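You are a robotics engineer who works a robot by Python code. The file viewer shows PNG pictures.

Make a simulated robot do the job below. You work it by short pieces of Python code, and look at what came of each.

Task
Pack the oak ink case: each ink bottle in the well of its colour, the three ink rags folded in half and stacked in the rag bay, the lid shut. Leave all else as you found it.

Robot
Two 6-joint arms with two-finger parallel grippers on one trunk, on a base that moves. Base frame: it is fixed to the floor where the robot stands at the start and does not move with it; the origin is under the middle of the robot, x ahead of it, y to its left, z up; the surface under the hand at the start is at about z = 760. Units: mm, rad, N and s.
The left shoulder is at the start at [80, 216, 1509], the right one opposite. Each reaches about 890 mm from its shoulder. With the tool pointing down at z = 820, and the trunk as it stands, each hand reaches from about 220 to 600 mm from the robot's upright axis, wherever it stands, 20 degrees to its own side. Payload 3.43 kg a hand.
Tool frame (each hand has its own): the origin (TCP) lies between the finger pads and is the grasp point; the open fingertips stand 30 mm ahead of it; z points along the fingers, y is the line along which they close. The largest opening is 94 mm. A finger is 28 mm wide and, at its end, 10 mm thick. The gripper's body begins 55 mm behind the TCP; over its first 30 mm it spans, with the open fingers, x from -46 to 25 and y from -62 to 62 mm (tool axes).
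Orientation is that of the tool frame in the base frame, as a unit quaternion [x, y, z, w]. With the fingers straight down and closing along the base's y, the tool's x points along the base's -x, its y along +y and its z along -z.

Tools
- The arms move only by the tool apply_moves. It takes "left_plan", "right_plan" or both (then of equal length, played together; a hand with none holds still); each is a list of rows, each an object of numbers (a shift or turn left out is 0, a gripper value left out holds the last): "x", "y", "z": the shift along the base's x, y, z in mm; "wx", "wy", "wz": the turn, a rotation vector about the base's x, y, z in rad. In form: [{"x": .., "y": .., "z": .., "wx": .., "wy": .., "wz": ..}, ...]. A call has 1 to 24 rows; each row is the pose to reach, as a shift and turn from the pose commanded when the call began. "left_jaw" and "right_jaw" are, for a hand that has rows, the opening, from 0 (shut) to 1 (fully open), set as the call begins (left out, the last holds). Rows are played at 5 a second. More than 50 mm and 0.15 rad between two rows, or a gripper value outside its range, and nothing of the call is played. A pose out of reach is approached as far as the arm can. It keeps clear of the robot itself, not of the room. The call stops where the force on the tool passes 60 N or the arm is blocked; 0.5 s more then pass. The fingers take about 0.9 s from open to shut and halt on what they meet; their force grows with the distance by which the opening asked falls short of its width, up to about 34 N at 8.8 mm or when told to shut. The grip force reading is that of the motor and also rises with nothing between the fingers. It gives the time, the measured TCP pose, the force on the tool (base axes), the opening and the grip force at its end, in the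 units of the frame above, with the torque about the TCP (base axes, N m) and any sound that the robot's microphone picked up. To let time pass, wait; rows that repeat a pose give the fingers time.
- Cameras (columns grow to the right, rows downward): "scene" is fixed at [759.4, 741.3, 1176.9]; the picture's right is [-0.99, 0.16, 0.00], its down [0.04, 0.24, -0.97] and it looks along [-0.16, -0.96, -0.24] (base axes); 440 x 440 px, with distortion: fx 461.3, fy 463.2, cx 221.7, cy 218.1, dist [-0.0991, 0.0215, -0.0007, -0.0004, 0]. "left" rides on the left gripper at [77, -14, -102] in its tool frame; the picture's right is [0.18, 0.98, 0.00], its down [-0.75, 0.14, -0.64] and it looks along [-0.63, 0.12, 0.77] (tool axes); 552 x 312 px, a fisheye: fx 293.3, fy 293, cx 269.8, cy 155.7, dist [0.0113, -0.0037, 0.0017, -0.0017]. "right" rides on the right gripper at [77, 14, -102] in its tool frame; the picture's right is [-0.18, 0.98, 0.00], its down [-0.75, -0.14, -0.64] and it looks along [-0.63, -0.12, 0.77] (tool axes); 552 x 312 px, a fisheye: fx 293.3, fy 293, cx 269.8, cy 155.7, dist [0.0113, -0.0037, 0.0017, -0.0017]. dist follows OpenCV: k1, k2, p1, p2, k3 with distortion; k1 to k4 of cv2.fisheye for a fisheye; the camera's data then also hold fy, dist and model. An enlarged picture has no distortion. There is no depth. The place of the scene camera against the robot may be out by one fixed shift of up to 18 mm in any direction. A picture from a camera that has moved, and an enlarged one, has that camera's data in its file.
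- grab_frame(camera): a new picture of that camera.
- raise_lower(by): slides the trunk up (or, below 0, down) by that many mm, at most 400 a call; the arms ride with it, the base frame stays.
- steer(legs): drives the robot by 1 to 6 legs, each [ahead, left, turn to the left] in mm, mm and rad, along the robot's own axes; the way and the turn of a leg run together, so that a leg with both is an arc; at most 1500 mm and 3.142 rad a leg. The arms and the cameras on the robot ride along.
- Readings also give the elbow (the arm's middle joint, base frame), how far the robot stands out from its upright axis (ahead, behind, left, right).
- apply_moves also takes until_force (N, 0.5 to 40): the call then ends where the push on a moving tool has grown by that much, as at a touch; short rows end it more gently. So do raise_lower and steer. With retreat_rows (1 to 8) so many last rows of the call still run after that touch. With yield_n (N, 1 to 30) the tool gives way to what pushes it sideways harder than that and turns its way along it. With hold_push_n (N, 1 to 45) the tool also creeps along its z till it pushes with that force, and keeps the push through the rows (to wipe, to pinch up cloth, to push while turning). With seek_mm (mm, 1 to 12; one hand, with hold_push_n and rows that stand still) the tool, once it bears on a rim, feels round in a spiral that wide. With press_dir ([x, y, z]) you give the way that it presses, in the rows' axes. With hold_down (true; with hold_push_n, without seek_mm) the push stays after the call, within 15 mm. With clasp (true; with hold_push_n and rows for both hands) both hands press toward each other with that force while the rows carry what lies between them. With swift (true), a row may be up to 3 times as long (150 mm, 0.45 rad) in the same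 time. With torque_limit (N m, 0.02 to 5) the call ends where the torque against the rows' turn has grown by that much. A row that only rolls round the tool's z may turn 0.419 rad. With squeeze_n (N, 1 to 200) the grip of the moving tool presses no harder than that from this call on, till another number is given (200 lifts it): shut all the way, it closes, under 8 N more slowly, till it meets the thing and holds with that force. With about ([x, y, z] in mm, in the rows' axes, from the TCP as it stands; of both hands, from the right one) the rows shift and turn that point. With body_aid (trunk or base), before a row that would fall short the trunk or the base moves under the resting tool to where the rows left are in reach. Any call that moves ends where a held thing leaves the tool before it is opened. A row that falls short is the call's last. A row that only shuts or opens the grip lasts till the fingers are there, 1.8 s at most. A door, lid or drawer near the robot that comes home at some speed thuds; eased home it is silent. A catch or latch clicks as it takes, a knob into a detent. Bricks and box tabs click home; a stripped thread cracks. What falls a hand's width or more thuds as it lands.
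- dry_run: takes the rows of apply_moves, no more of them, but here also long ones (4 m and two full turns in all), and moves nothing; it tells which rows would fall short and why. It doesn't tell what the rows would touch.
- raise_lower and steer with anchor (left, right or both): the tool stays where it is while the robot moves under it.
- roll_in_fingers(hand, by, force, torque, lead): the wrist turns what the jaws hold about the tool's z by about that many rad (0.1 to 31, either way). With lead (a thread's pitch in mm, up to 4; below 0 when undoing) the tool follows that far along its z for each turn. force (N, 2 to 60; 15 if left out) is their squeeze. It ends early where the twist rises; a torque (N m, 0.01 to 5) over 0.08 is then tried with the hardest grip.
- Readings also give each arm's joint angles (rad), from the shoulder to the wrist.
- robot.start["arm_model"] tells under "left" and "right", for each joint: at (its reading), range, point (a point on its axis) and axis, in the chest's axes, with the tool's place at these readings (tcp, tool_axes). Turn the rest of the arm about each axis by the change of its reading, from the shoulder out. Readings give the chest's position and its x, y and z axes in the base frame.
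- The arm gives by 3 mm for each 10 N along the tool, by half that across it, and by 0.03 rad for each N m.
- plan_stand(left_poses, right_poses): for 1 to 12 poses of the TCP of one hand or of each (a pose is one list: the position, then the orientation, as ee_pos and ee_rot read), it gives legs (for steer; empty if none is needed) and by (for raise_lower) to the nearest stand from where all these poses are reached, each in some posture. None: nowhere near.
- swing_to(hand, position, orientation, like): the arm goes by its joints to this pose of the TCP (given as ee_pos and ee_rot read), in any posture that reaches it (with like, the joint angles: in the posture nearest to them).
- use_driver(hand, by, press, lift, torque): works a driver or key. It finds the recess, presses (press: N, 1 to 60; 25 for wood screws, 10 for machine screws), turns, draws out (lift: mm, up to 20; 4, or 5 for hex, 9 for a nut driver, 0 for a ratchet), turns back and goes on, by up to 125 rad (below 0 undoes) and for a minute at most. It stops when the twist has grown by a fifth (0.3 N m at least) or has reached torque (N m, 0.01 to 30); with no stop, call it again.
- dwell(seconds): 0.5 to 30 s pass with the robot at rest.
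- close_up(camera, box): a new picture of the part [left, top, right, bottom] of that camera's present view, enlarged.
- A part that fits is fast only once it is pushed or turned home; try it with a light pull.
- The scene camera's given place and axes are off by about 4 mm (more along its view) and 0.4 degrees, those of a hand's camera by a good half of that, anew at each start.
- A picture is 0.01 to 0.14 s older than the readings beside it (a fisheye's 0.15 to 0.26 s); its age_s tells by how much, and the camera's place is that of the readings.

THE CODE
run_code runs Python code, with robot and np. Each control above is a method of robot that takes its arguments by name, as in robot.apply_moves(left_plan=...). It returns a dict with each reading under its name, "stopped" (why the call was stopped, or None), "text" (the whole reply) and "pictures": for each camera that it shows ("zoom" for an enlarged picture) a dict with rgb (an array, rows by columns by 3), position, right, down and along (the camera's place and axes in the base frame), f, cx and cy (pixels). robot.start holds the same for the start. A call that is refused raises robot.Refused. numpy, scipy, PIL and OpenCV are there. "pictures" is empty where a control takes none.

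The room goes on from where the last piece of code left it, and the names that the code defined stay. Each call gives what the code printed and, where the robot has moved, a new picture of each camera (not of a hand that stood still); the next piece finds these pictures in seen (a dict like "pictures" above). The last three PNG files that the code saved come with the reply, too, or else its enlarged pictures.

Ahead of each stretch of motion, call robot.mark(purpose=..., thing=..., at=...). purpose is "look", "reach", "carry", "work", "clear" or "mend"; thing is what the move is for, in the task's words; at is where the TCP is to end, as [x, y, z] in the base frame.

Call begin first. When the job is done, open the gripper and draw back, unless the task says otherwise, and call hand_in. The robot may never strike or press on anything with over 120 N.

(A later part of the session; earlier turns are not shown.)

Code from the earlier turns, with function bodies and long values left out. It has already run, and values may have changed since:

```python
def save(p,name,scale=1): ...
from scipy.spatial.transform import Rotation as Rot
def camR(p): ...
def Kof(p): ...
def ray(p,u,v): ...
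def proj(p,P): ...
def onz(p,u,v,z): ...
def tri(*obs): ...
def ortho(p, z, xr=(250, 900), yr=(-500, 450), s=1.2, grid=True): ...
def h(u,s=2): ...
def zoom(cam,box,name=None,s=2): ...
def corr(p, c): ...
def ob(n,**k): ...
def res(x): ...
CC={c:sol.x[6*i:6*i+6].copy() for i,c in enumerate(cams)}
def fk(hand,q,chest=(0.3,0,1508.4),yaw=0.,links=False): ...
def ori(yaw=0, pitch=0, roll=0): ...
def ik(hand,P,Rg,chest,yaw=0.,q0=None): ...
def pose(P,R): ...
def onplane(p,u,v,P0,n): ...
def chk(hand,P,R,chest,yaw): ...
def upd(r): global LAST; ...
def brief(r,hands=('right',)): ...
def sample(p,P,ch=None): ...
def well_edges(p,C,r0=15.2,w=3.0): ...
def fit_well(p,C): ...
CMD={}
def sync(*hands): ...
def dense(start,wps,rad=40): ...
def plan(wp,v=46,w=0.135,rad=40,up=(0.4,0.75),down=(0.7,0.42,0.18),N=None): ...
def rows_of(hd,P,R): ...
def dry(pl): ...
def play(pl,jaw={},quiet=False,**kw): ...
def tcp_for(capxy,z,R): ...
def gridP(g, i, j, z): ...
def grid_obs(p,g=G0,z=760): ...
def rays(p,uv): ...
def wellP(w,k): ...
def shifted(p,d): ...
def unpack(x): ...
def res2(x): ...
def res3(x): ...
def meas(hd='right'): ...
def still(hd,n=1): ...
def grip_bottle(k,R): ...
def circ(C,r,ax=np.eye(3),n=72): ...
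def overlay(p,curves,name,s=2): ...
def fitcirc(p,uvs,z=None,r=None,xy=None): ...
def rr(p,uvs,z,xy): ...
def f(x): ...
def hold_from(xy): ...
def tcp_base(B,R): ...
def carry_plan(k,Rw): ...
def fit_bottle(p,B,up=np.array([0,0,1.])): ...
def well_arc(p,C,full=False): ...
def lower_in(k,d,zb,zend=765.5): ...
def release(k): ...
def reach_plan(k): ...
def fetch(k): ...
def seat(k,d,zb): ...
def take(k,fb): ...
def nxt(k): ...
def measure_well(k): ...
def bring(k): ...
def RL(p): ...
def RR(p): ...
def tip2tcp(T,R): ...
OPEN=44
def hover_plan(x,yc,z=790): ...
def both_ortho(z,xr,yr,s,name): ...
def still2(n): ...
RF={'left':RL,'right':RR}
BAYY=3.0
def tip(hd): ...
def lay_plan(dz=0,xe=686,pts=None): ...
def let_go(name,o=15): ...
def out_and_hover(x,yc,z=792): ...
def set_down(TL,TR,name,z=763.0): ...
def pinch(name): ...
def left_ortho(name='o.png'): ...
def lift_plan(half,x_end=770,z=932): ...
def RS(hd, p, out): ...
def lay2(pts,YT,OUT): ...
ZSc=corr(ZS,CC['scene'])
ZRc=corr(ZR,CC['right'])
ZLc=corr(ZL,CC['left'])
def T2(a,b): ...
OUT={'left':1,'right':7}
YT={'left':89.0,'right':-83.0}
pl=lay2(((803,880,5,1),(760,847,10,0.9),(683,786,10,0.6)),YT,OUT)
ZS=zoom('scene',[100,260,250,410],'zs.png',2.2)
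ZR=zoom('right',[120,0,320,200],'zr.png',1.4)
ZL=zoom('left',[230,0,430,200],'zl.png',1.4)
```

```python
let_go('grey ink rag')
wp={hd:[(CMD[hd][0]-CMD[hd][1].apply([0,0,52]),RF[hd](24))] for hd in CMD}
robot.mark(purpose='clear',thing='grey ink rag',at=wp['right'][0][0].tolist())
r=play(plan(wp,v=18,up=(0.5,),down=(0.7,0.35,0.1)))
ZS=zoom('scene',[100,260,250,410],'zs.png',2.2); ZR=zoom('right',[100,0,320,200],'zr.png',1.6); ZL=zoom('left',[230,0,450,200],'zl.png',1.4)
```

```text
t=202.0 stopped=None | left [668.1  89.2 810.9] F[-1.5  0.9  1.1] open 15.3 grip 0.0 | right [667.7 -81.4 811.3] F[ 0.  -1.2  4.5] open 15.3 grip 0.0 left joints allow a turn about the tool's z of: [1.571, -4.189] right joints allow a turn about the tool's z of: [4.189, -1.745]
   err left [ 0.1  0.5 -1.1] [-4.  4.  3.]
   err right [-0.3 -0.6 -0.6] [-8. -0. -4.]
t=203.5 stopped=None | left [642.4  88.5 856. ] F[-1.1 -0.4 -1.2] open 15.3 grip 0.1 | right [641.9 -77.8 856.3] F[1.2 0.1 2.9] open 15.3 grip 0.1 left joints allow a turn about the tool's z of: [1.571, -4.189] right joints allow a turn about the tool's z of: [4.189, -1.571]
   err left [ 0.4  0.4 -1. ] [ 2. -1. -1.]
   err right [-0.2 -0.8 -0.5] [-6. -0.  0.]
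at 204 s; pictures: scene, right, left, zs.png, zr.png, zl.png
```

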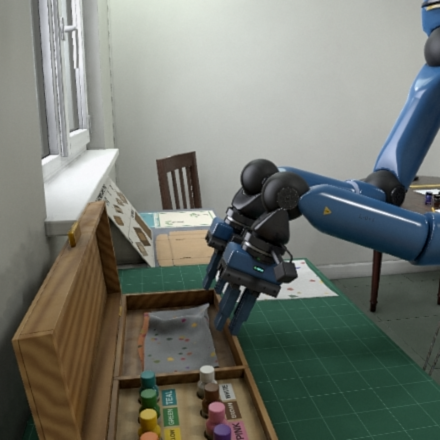

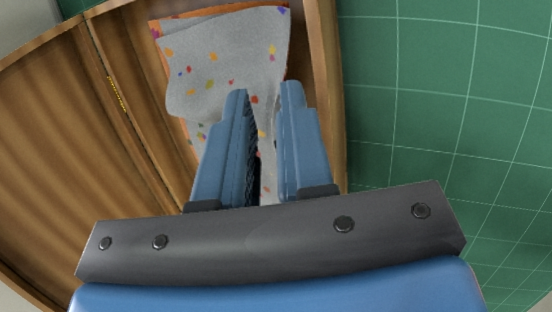

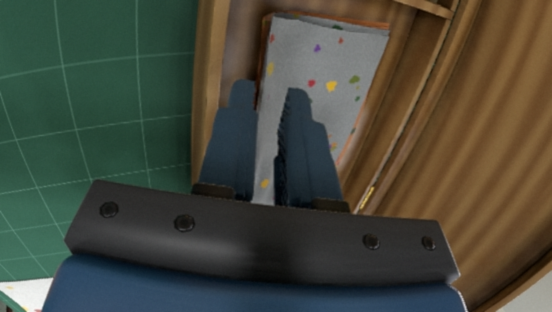

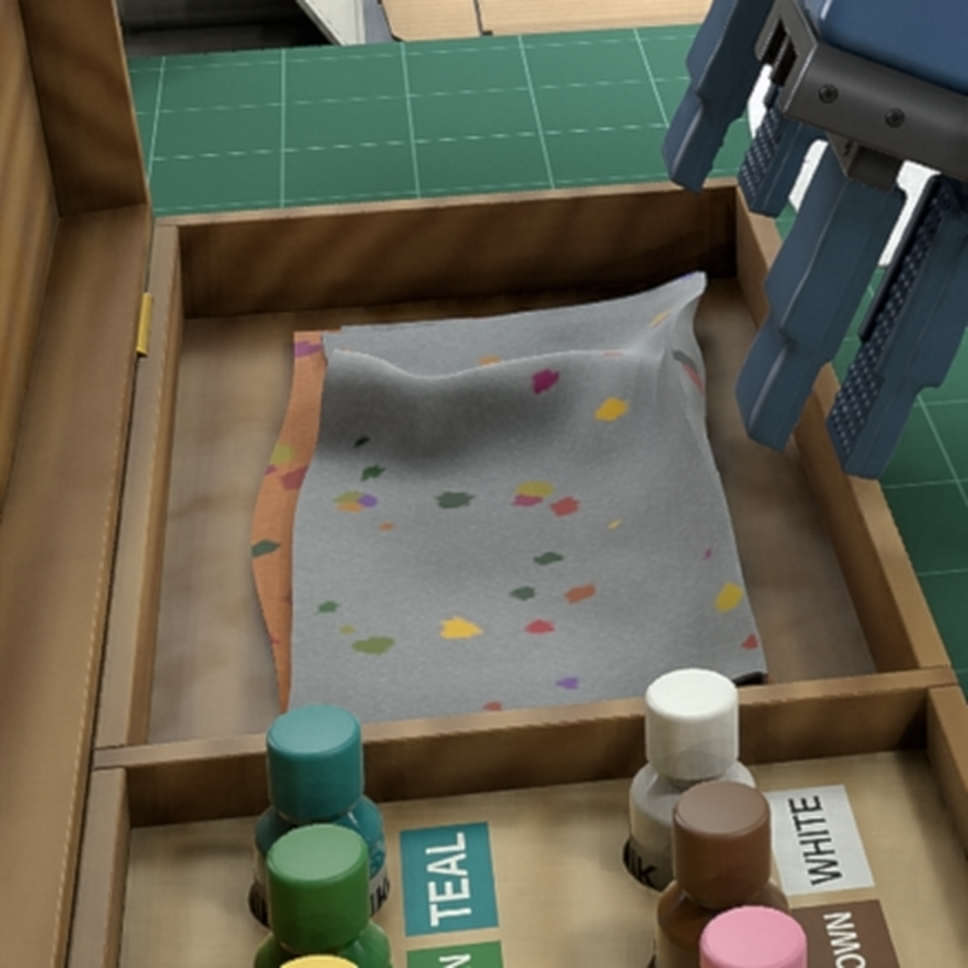

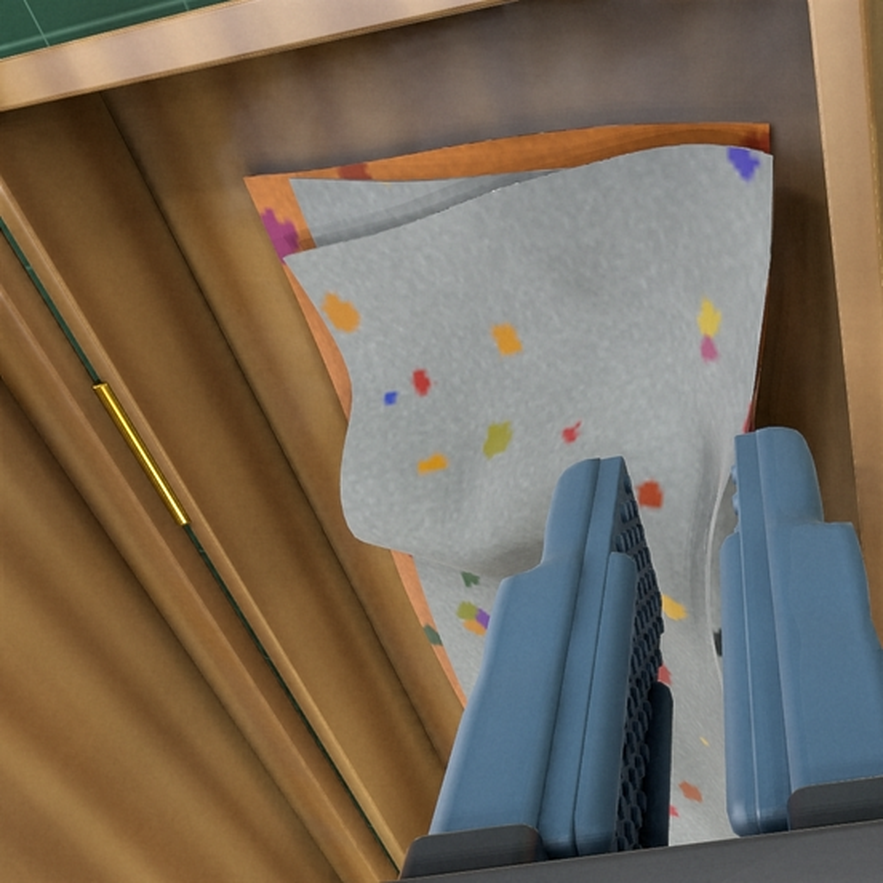

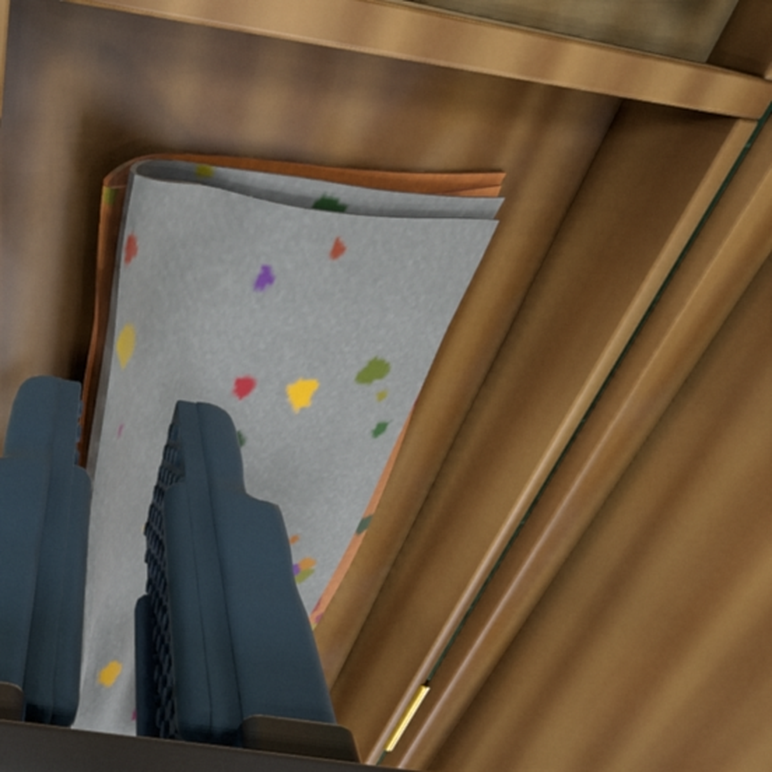

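```python
ZSc=corr(ZS,CC['scene']); ZRc=corr(ZR,CC['right'])
def T2(a,b,sr=1.6): return tri((ZSc,h(a[0],2.2),h(a[1],2.2)),(ZRc,h(b[0],sr),h(b[1],sr)))
print('orange corner',T2((294,332),(245,178)))
print('bottom corner',T2((341,326),(290,179)))
print('top corner',T2((324,335),(283,259)))
print('peak',T2((333,350),(350,530)))
print('orange spot',T2((490,359),(507,340)))
print('fold corner',T2((703,272),(772,155)))
save(ortho(ZRc,774,(630,830),(-160,20),4),'o.png')
def RP(hd): return RF[hd](30)
pl=plan({'left':[(tip2tcp([750,70,815],RP('left')),RP('left'),35),(tip2tcp([766,70,780],RP('left')),RP('left'))],'right':[(tip2tcp([750,-88,815],RP('right')),RP('right'),35),(tip2tcp([766,-88,780],RP('right')),RP('right'))]},v=30); dry(pl)
```

```text
orange corner (array([ 785.9, -123.5,  769. ]), [0.4, 0.4])
bottom corner (array([ 770.8, -122.5,  770.5]), [0.4, 0.4])
top corner (array([ 776.6, -107.4,  775.5]), [0.4, 0.4])
peak (array([772.1, -48.6, 797. ]), [1.1, 1.1])
orange spot (array([724.5, -86.3, 772.7]), [0.6, 0.6])
fold corner (array([ 652.6, -119.6,  782.2]), [0.6, 0.6])
8 rows: every row is in reach
at 204 s; pictures: scene, o.png
```

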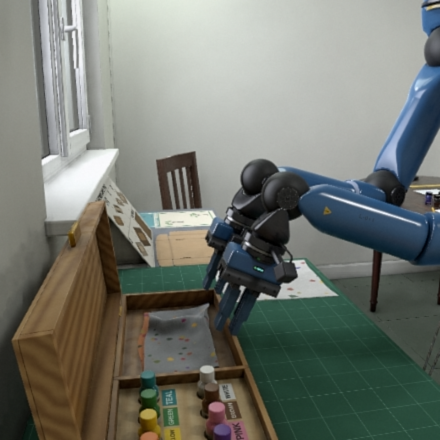

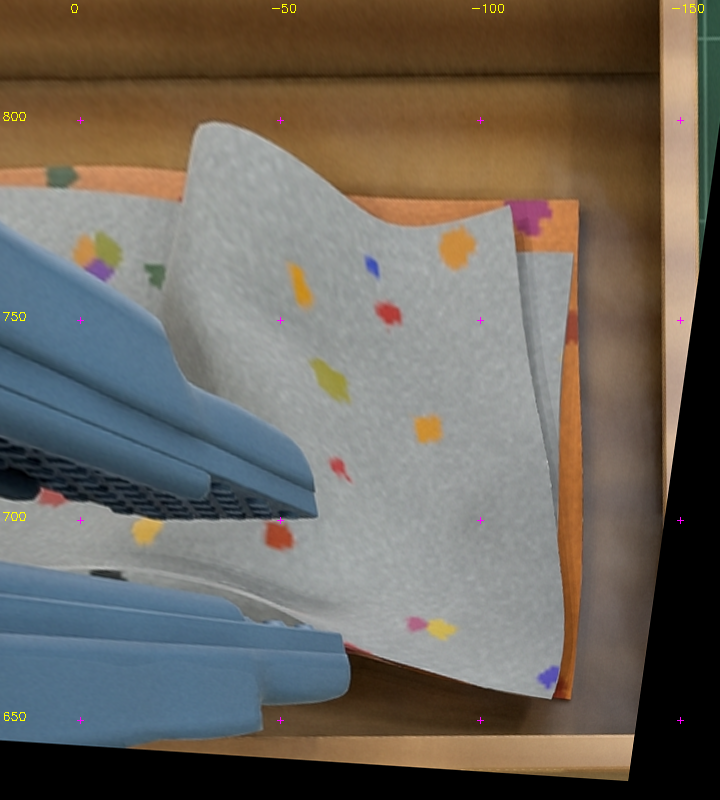

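```python
pl=plan({'left':[(tip2tcp([750,70,820],RP('left')),RP('left'),35),(tip2tcp([769,70,783],RP('left')),RP('left'))],'right':[(tip2tcp([750,-93,820],RP('right')),RP('right'),35),(tip2tcp([769,-93,783],RP('right')),RP('right'))]},v=30); dry(pl)
robot.mark(purpose='mend',thing='grey ink rag',at=pl['right'][0][-1].tolist())
r=play(pl)
try:
    r=play(still2(3),hold_push_n=7,press_dir=[0,0,-1])
except robot.Refused as e:
    print('refused',e); r=play(still2(3),hold_push_n=7)
print(tip('left'),tip('right'))
ZR=zoom('right',[150,0,370,200],'zr.png',1.6)
```

```text
8 rows: every row is in reach
t=205.5 stopped=None | left [754.2  70.7 808.6] F[-2.1 -1.2  0.7] open 15.3 grip 0.0 | right [754.  -94.  808.3] F[0.2 0.  4.3] open 15.3 grip 0.0 left joints allow a turn about the tool's z of: [1.745, -4.189] right joints allow a turn about the tool's z of: [4.189, -1.745]
   err left [ 0.2  0.7 -0.4] [-3.  3.  1.]
   err right [ 0.  -1.  -0.7] [-3.  6.  1.]
t=206.5 stopped=None | left [754.9  70.4 804.4] F[-5.3 -0.7  7.8] open 15.0 grip 0.1 | right [753.2 -93.9 807.3] F[0.5 0.  3.3] open 15.3 grip 0.0 left joints allow a turn about the tool's z of: [1.745, -4.189] right joints allow a turn about the tool's z of: [4.189, -1.745]
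   err left [ 0.9  0.4 -4.6] [-4. -1. -1.]
   err right [-0.8 -0.9 -1.7] [-3.  3.  2.]
[769.9  70.3 778.4] [768.1 -94.  781.3]
at 206 s; pictures: scene, right, left, zr.png
```

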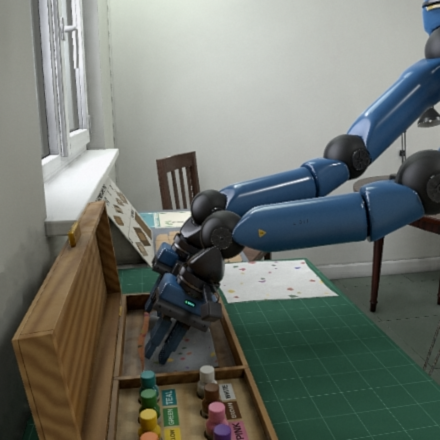

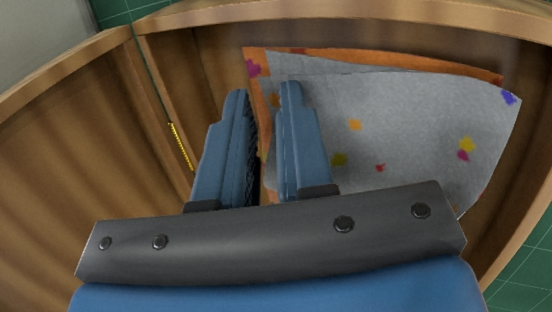

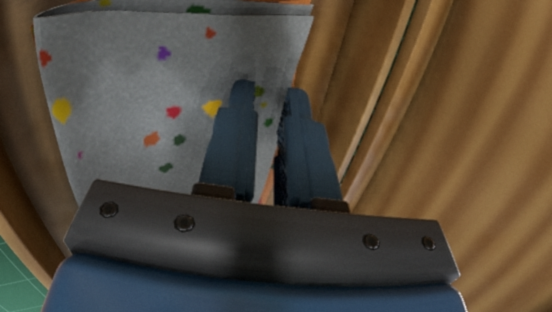

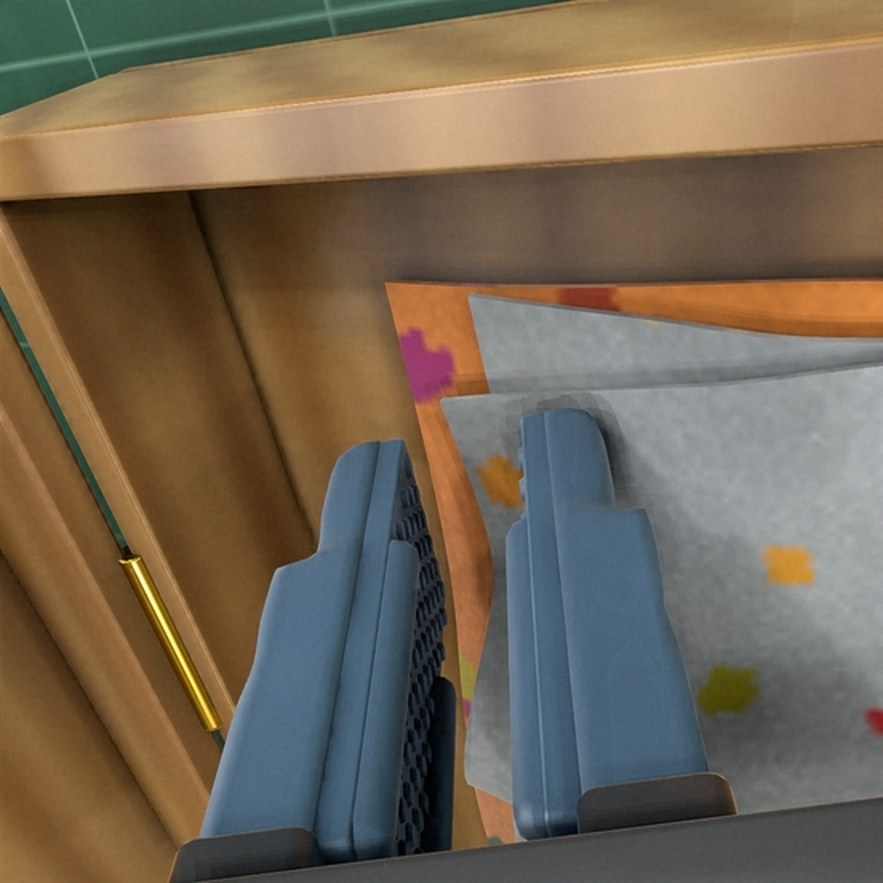

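```python
P,R=CMD['right']
D=[(0,0,-2.2),(0,0,-3.3),(-0.7,-3,-3.4),(-2,-9,-3.4),(-3.5,-15,-3.4),(-4.3,-19,-3.4)]
r=play({'right':(np.array([P+d for d in D]),Rot.concatenate([R]*len(D)))}); print(tip('right'))
ZS=zoom('scene',[100,260,250,410],'zs.png',2.0); ZR=zoom('right',[150,0,370,200],'zr.png',1.6)
```

```text
t=207.9 stopped=None | right [ 749.1 -111.9  805.5] F[1.2 0.8 6.4] open 15.0 grip 0.1 right joints allow a turn about the tool's z of: [4.189, -1.571]
   err right [0.2 1.  1.6] [ 1. -1.  0.]
[ 764.1 -111.9  779.5]
at 208 s; pictures: scene, right, zs.png, zr.png
```

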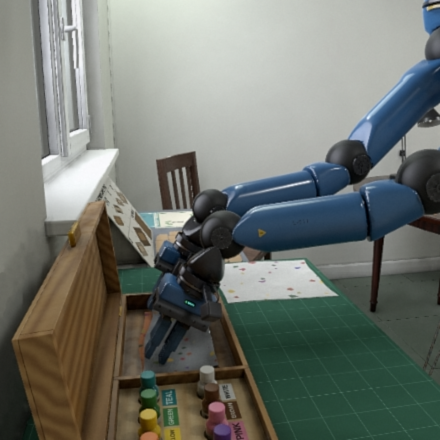

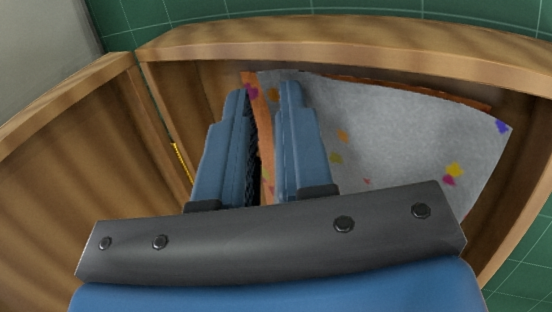

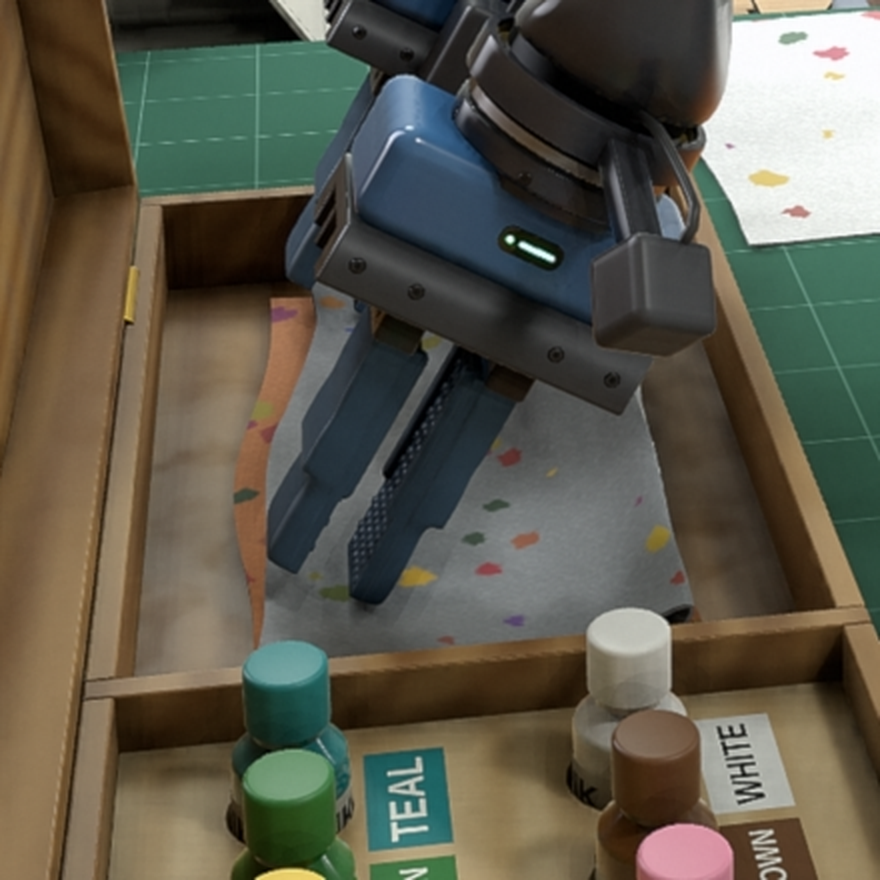

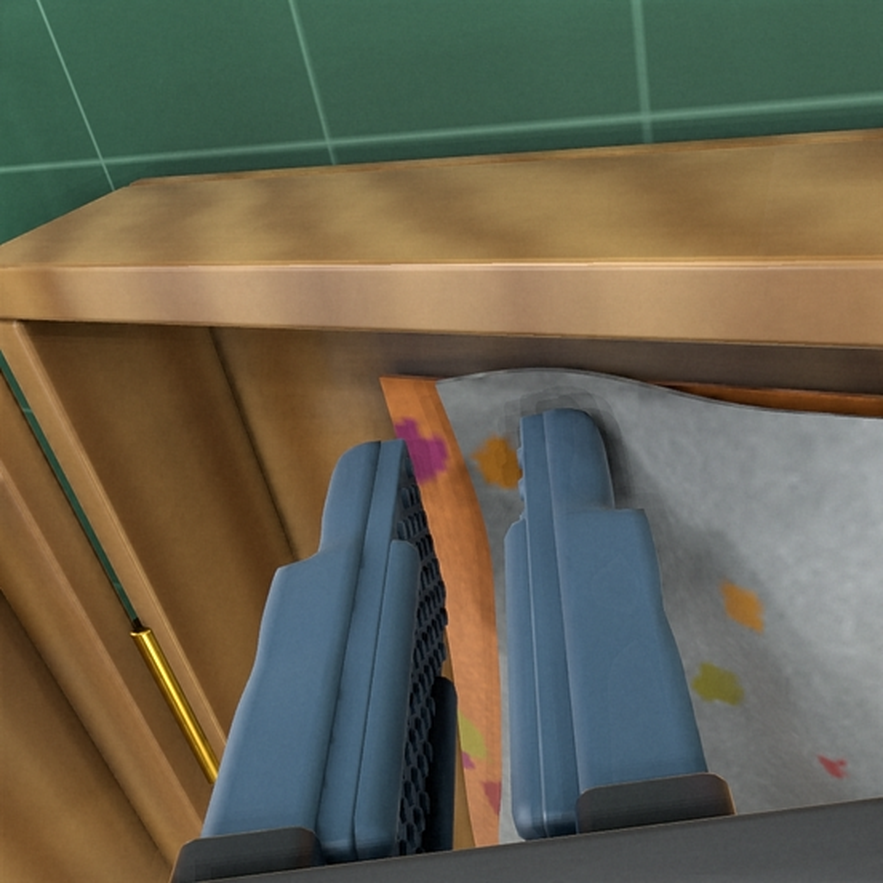

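```python
HS=96
CMD['left']=(CMD['left'][0]+[0,0,-1.],CMD['left'][1])
wp={}
for hd,sg in (('left',1),('right',-1)):
    P,R=CMD[hd]; a=P+[-12,0,62]; T=tip2tcp([481,-284+sg*HS,792],RF[hd](0)); m=a*0.35+T*0.65; m[2]=a[2]-8
    wp[hd]=[(a,R,25),(m,RF[hd](12),60),(T,RF[hd](0))]
pl=plan(wp,v=42,up=(0.3,0.6)); dry(pl)
robot.mark(purpose='reach',thing='white ink rag',at=pl['right'][0][-1].tolist())
r=play(pl,jaw={'left':OPEN,'right':OPEN})
ZS=zoom('scene',[100,270,260,400],'zs.png',2.2)
PP=both_ortho(762,(320,640),(-445,-125),2.2,'o.png')
```

```text
15 rows: every row is in reach
t=211.4 stopped=None | left [ 480.6 -188.6  818.3] F[-1.6  0.5 -0.1] open 44.0 grip 0.0 | right [ 482.  -379.9  821.1] F[0.3 0.7 2.4] open 44.0 grip 0.1 left joints allow a turn about the tool's z of: [2.094, -3.665] right joints allow a turn about the tool's z of: [4.887, -1.047]
   err left [-0.4 -0.6 -3.7] [6. 3. 3.]
   err right [ 1.   0.1 -0.9] [-4.  1. -3.]
at 211 s; pictures: scene, right, left, zs.png, o.png
```

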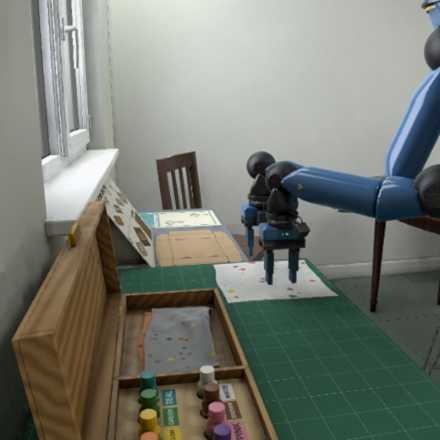

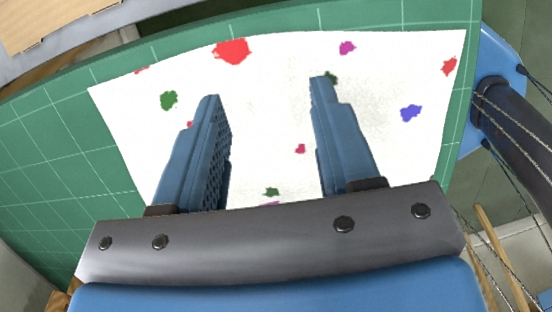

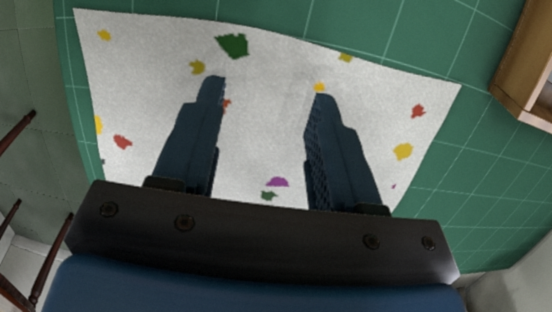

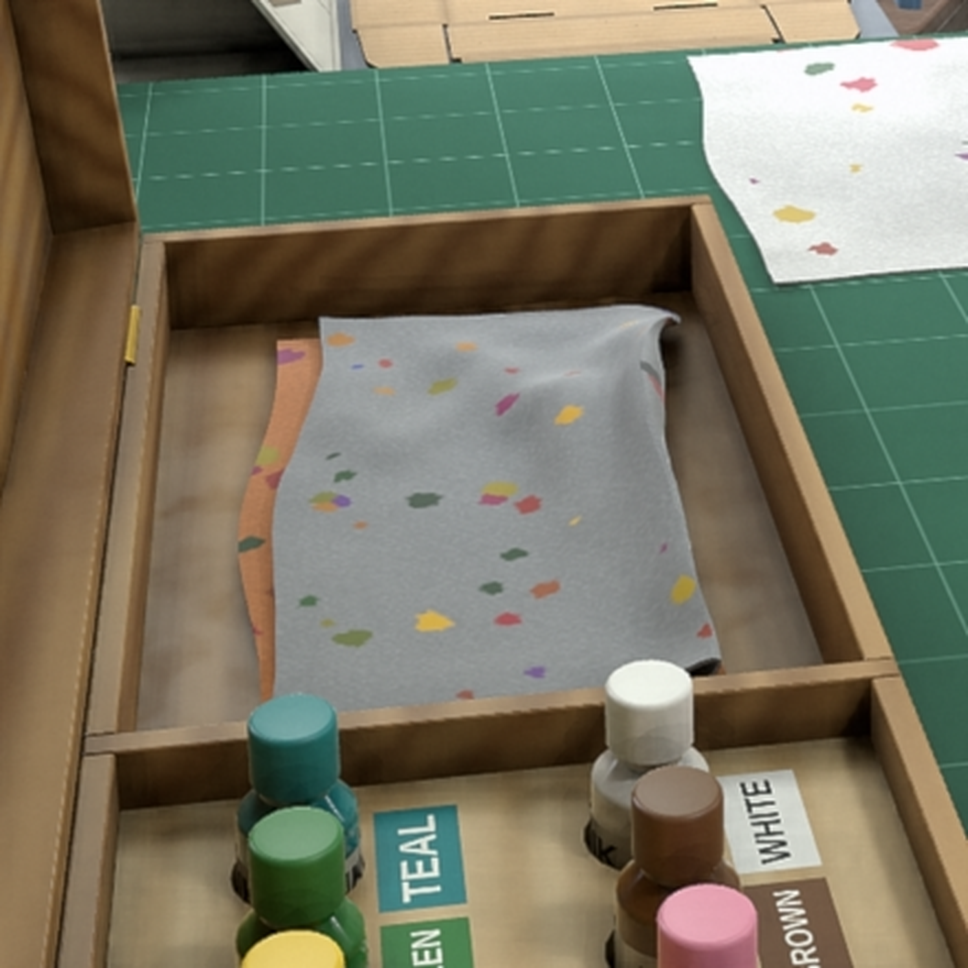

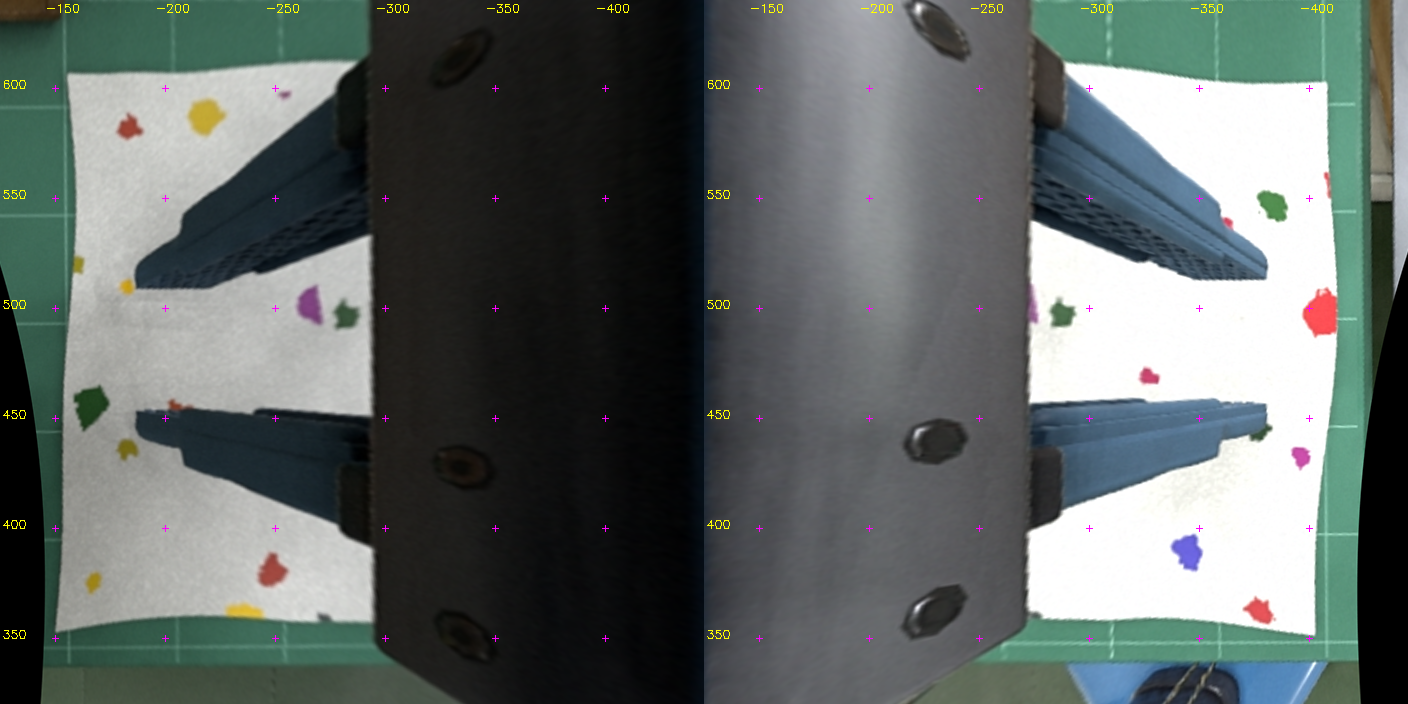

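```python
def pinch(name,F=10):
    robot.mark(purpose='work',thing=name,at=CMD['right'][0].tolist())
    r=play(still2(3),hold_push_n=F)
    assert all(r[hd+'_opening']>41 and r[hd+'_ee_pos'][2]<792.6 for hd in ('left','right'))
    return play(still2(4),jaw={'left':0,'right':0},hold_push_n=F)
set_down((484.3,-187.5),(478.3,-380.5),'white ink rag'); r=pinch('white ink rag')
PP=both_ortho(762,(320,640),(-445,-125),2.2,'o.png')
```

```text
t=212.6 stopped=None | left [ 484.3 -187.7  793.2] F[-3.7  1.6  1.5] open 44.0 grip 0.1 | right [ 477.9 -380.5  792.7] F[1.5 1.5 3.5] open 44.0 grip 0.2 left joints allow a turn about the tool's z of: [2.094, -3.665] right joints allow a turn about the tool's z of: [4.887, -1.047]
   err left [-0.4 -0.8 -3.5] [6. 3. 3.]
   err right [ 0.6  0.1 -1.2] [-4.  1. -3.]
t=213.4 stopped=None | left [ 484.3 -187.7  791.5] F[-5.3  1.5 12.1] open 44.0 grip 0.0 | right [ 477.9 -380.4  791.5] F[ 1.7  1.6 10.3] open 44.0 grip 0.0 left joints allow a turn about the tool's z of: [2.094, -3.665] right joints allow a turn about the tool's z of: [4.887, -1.047]
   err left [-0.4 -0.8 -5.2] [6. 0. 3.]
   err right [ 0.6  0.2 -2.4] [-6.  0. -3.]
t=219.2 stopped=None | left [ 484.4 -187.8  791.5] F[-2.7 -0.9  9.9] open 2.2 grip 34.0 | right [ 477.7 -380.1  791.5] F[-1.3  1.9 10. ] open 3.1 grip 3.5 left joints allow a turn about the tool's z of: [2.094, -3.665] right joints allow a turn about the tool's z of: [4.887, -1.047]
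   err left [ 0.1 -0.1  0. ] [-6. -3. -0.]
   err right [-0.2  0.3  0. ] [-4.  1. -3.]
at 219 s; pictures: scene, right, left, o.png
```

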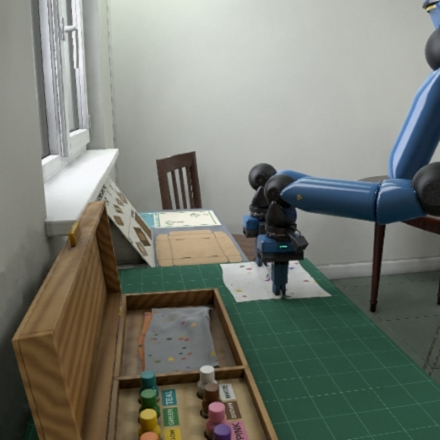

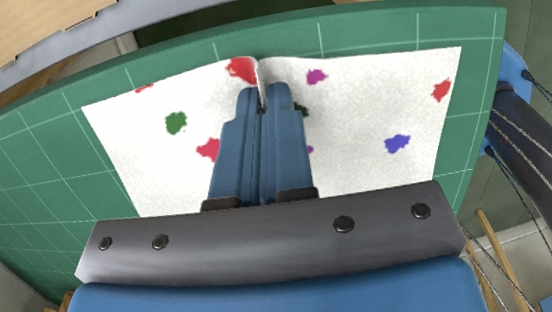

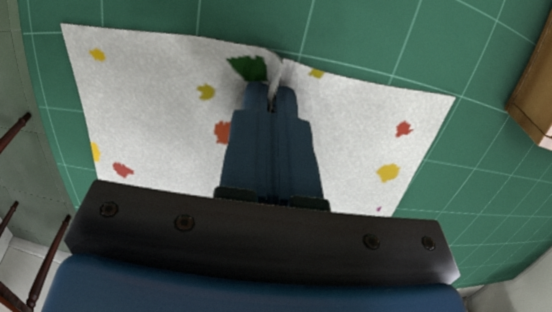

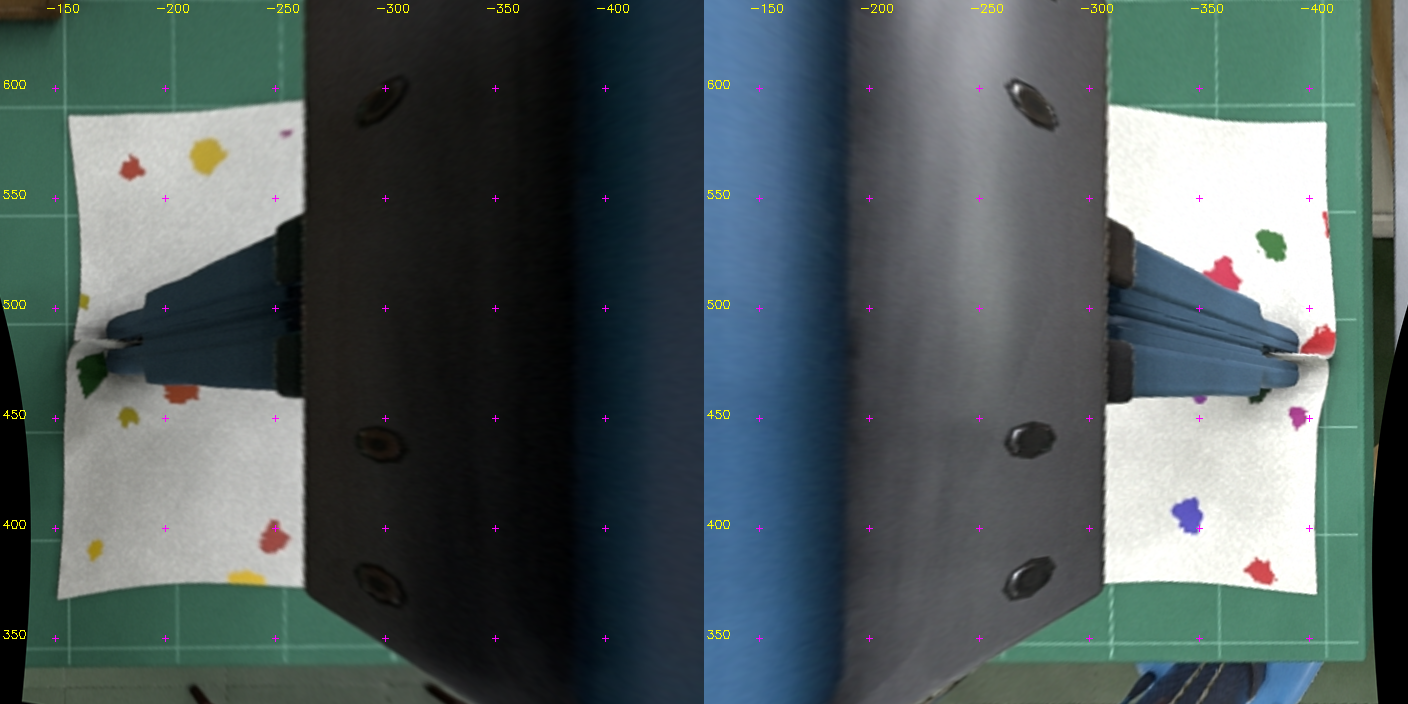

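```python
for hd in CMD: CMD[hd]=(CMD[hd][0]+[0,0,-3.],CMD[hd][1])
r=play(still('right'),jaw={'right':0},squeeze_n=30); assert r['right_grasp_force']>20 and r['right_opening']>1.2
tl,tr=tip('left'),tip('right'); half=np.linalg.norm(tl-tr)/2; yc=(tl[1]+tr[1])/2; wp={}
YT={'left':BAYY+half,'right':BAYY-half}
for hd,sg in (('left',1),('right',-1)):
    R=RF[hd]; wp[hd]=[(tip2tcp([495,yc+sg*half,935],R(28)),R(28),55),(tip2tcp([600,YT[hd]-20,938],R(29)),R(29),80),(tip2tcp([755,YT[hd],932],R(30)),R(30),30),(tip2tcp([798,YT[hd],902],R(30)),R(30))]
pl=plan(wp,v=38,up=(0.3,0.6,0.85),down=(0.8,0.62,0.45,0.3,0.17,0.06)); dry(pl)
robot.mark(purpose='carry',thing='white ink rag',at=pl['right'][0][-1].tolist())
r=play(pl)
ZS=zoom('scene',[110,240,240,390],'zs.png',2.2); ZR=zoom('right',[215,0,415,200],'zr.png',1.4); ZL=zoom('left',[130,0,330,200],'zl.png',1.4)
```

```text
t=219.8 stopped=None | right [ 477.7 -380.3  791.5] F[-1.   2.1  9.9] open 2.4 grip 34.2 right joints allow a turn about the tool's z of: [4.887, -1.047]
   err right [ 0.  -0.2  3. ] [ 4. -1.  0.]
22 rows: every row is in reach
t=224.5 stopped=None | left [782.5  99.7 924.9] F[-4.1 -0.3  0.8] open 2.4 grip 33.6 | right [783.6 -93.5 927.4] F[ 1.  -0.3  3.2] open 2.4 grip 33.8 left joints allow a turn about the tool's z of: [1.571, -4.363] right joints allow a turn about the tool's z of: [4.363, -1.571]
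   err left [-0.5  0.3 -3.1] [9. 7. 4.]
   err right [ 0.6 -0.1 -0.6] [-1. -3.  4.]
at 226 s; pictures: scene, right, left, zs.png, zr.png, zl.png
```

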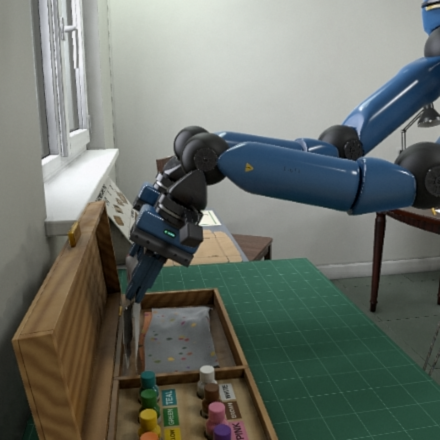

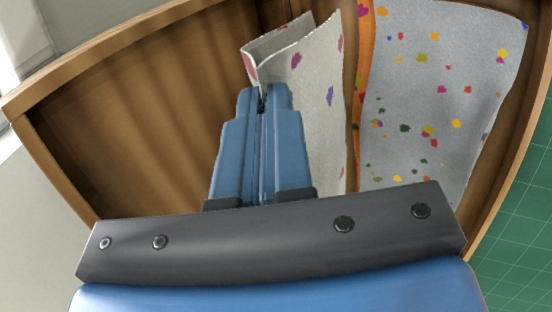

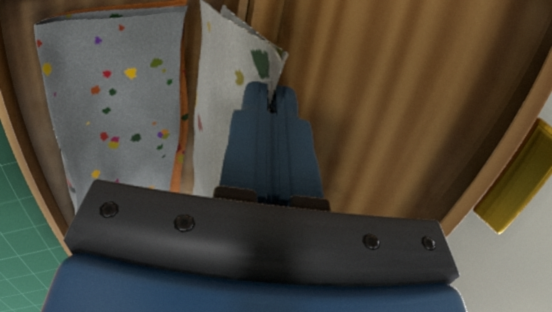

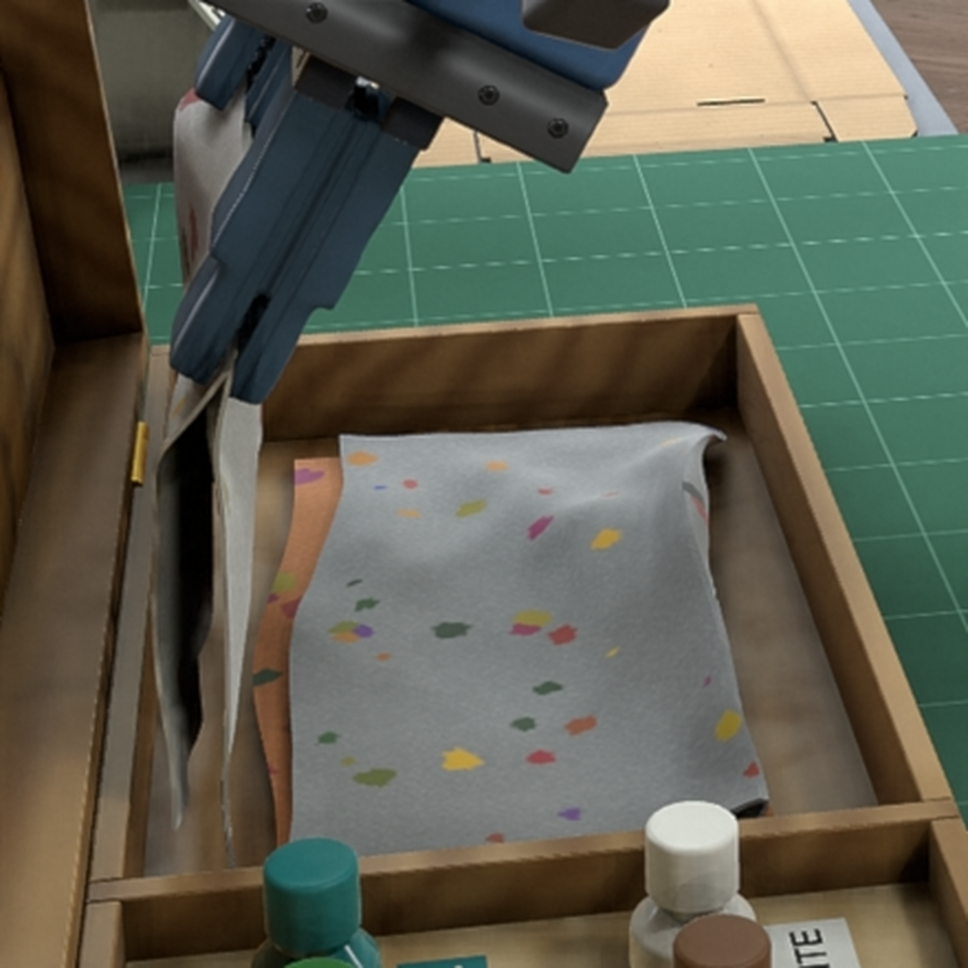

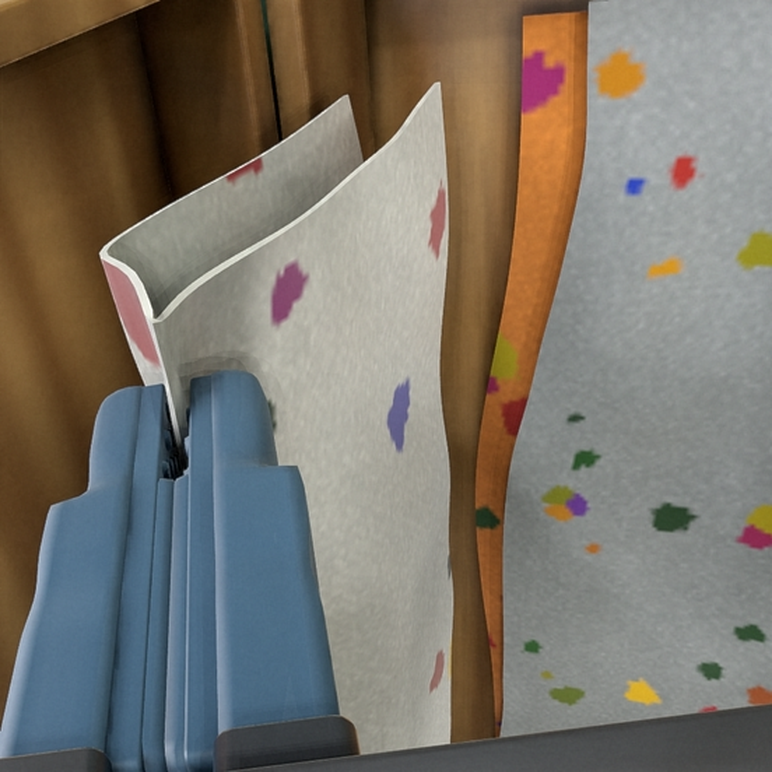

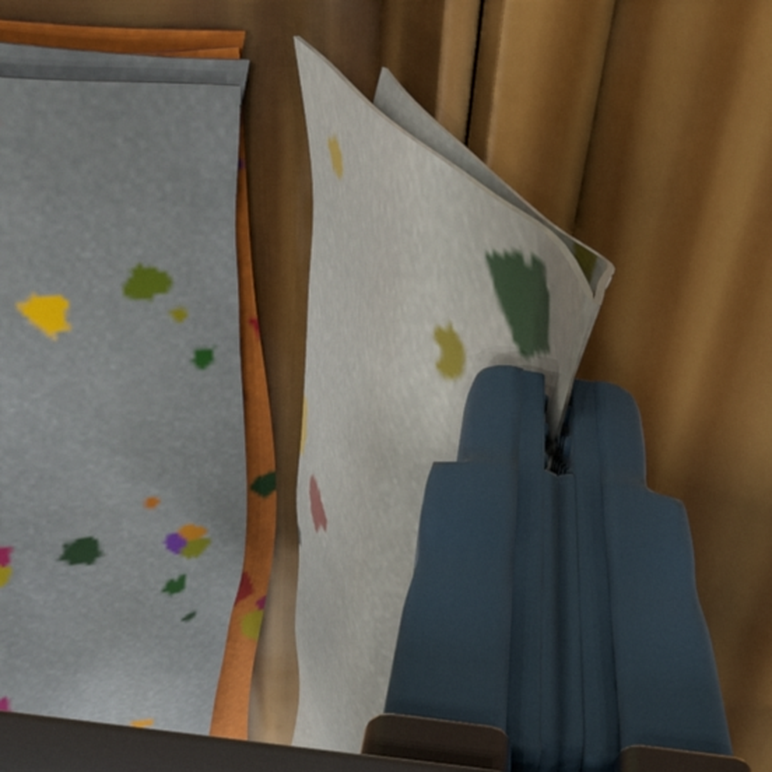

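```python
for hd in CMD: CMD[hd]=(meas(hd)[0],CMD[hd][1])
OUT={'left':0,'right':0}
pl=lay2(((799,880,5,1),(758,849,10,1),(682,792,10,1)),YT,OUT); dry(pl)
robot.mark(purpose='carry',thing='white ink rag',at=pl['right'][0][-1].tolist())
r=play(pl)
ZS=zoom('scene',[100,260,250,410],'zs.png',2.2); ZR=zoom('right',[120,0,320,200],'zr.png',1.4); ZL=zoom('left',[230,0,430,200],'zl.png',1.4)
```

```text
13 rows: every row is in reach
t=229.3 stopped=None | left [667.4  99.8 818.8] F[-1.5 -0.3 -1.7] open 2.4 grip 33.5 | right [666.6 -93.4 817.9] F[ 2.  -1.2  3.2] open 2.4 grip 34.0 left joints allow a turn about the tool's z of: [1.571, -4.363] right joints allow a turn about the tool's z of: [4.189, -1.571]
   err left [0.4 0.4 0.8] [ 0.  8. -6.]
   err right [-0.4 -0.  -0.1] [-1. -3.  4.]
at 229 s; pictures: scene, right, left, zs.png, zr.png, zl.png
```

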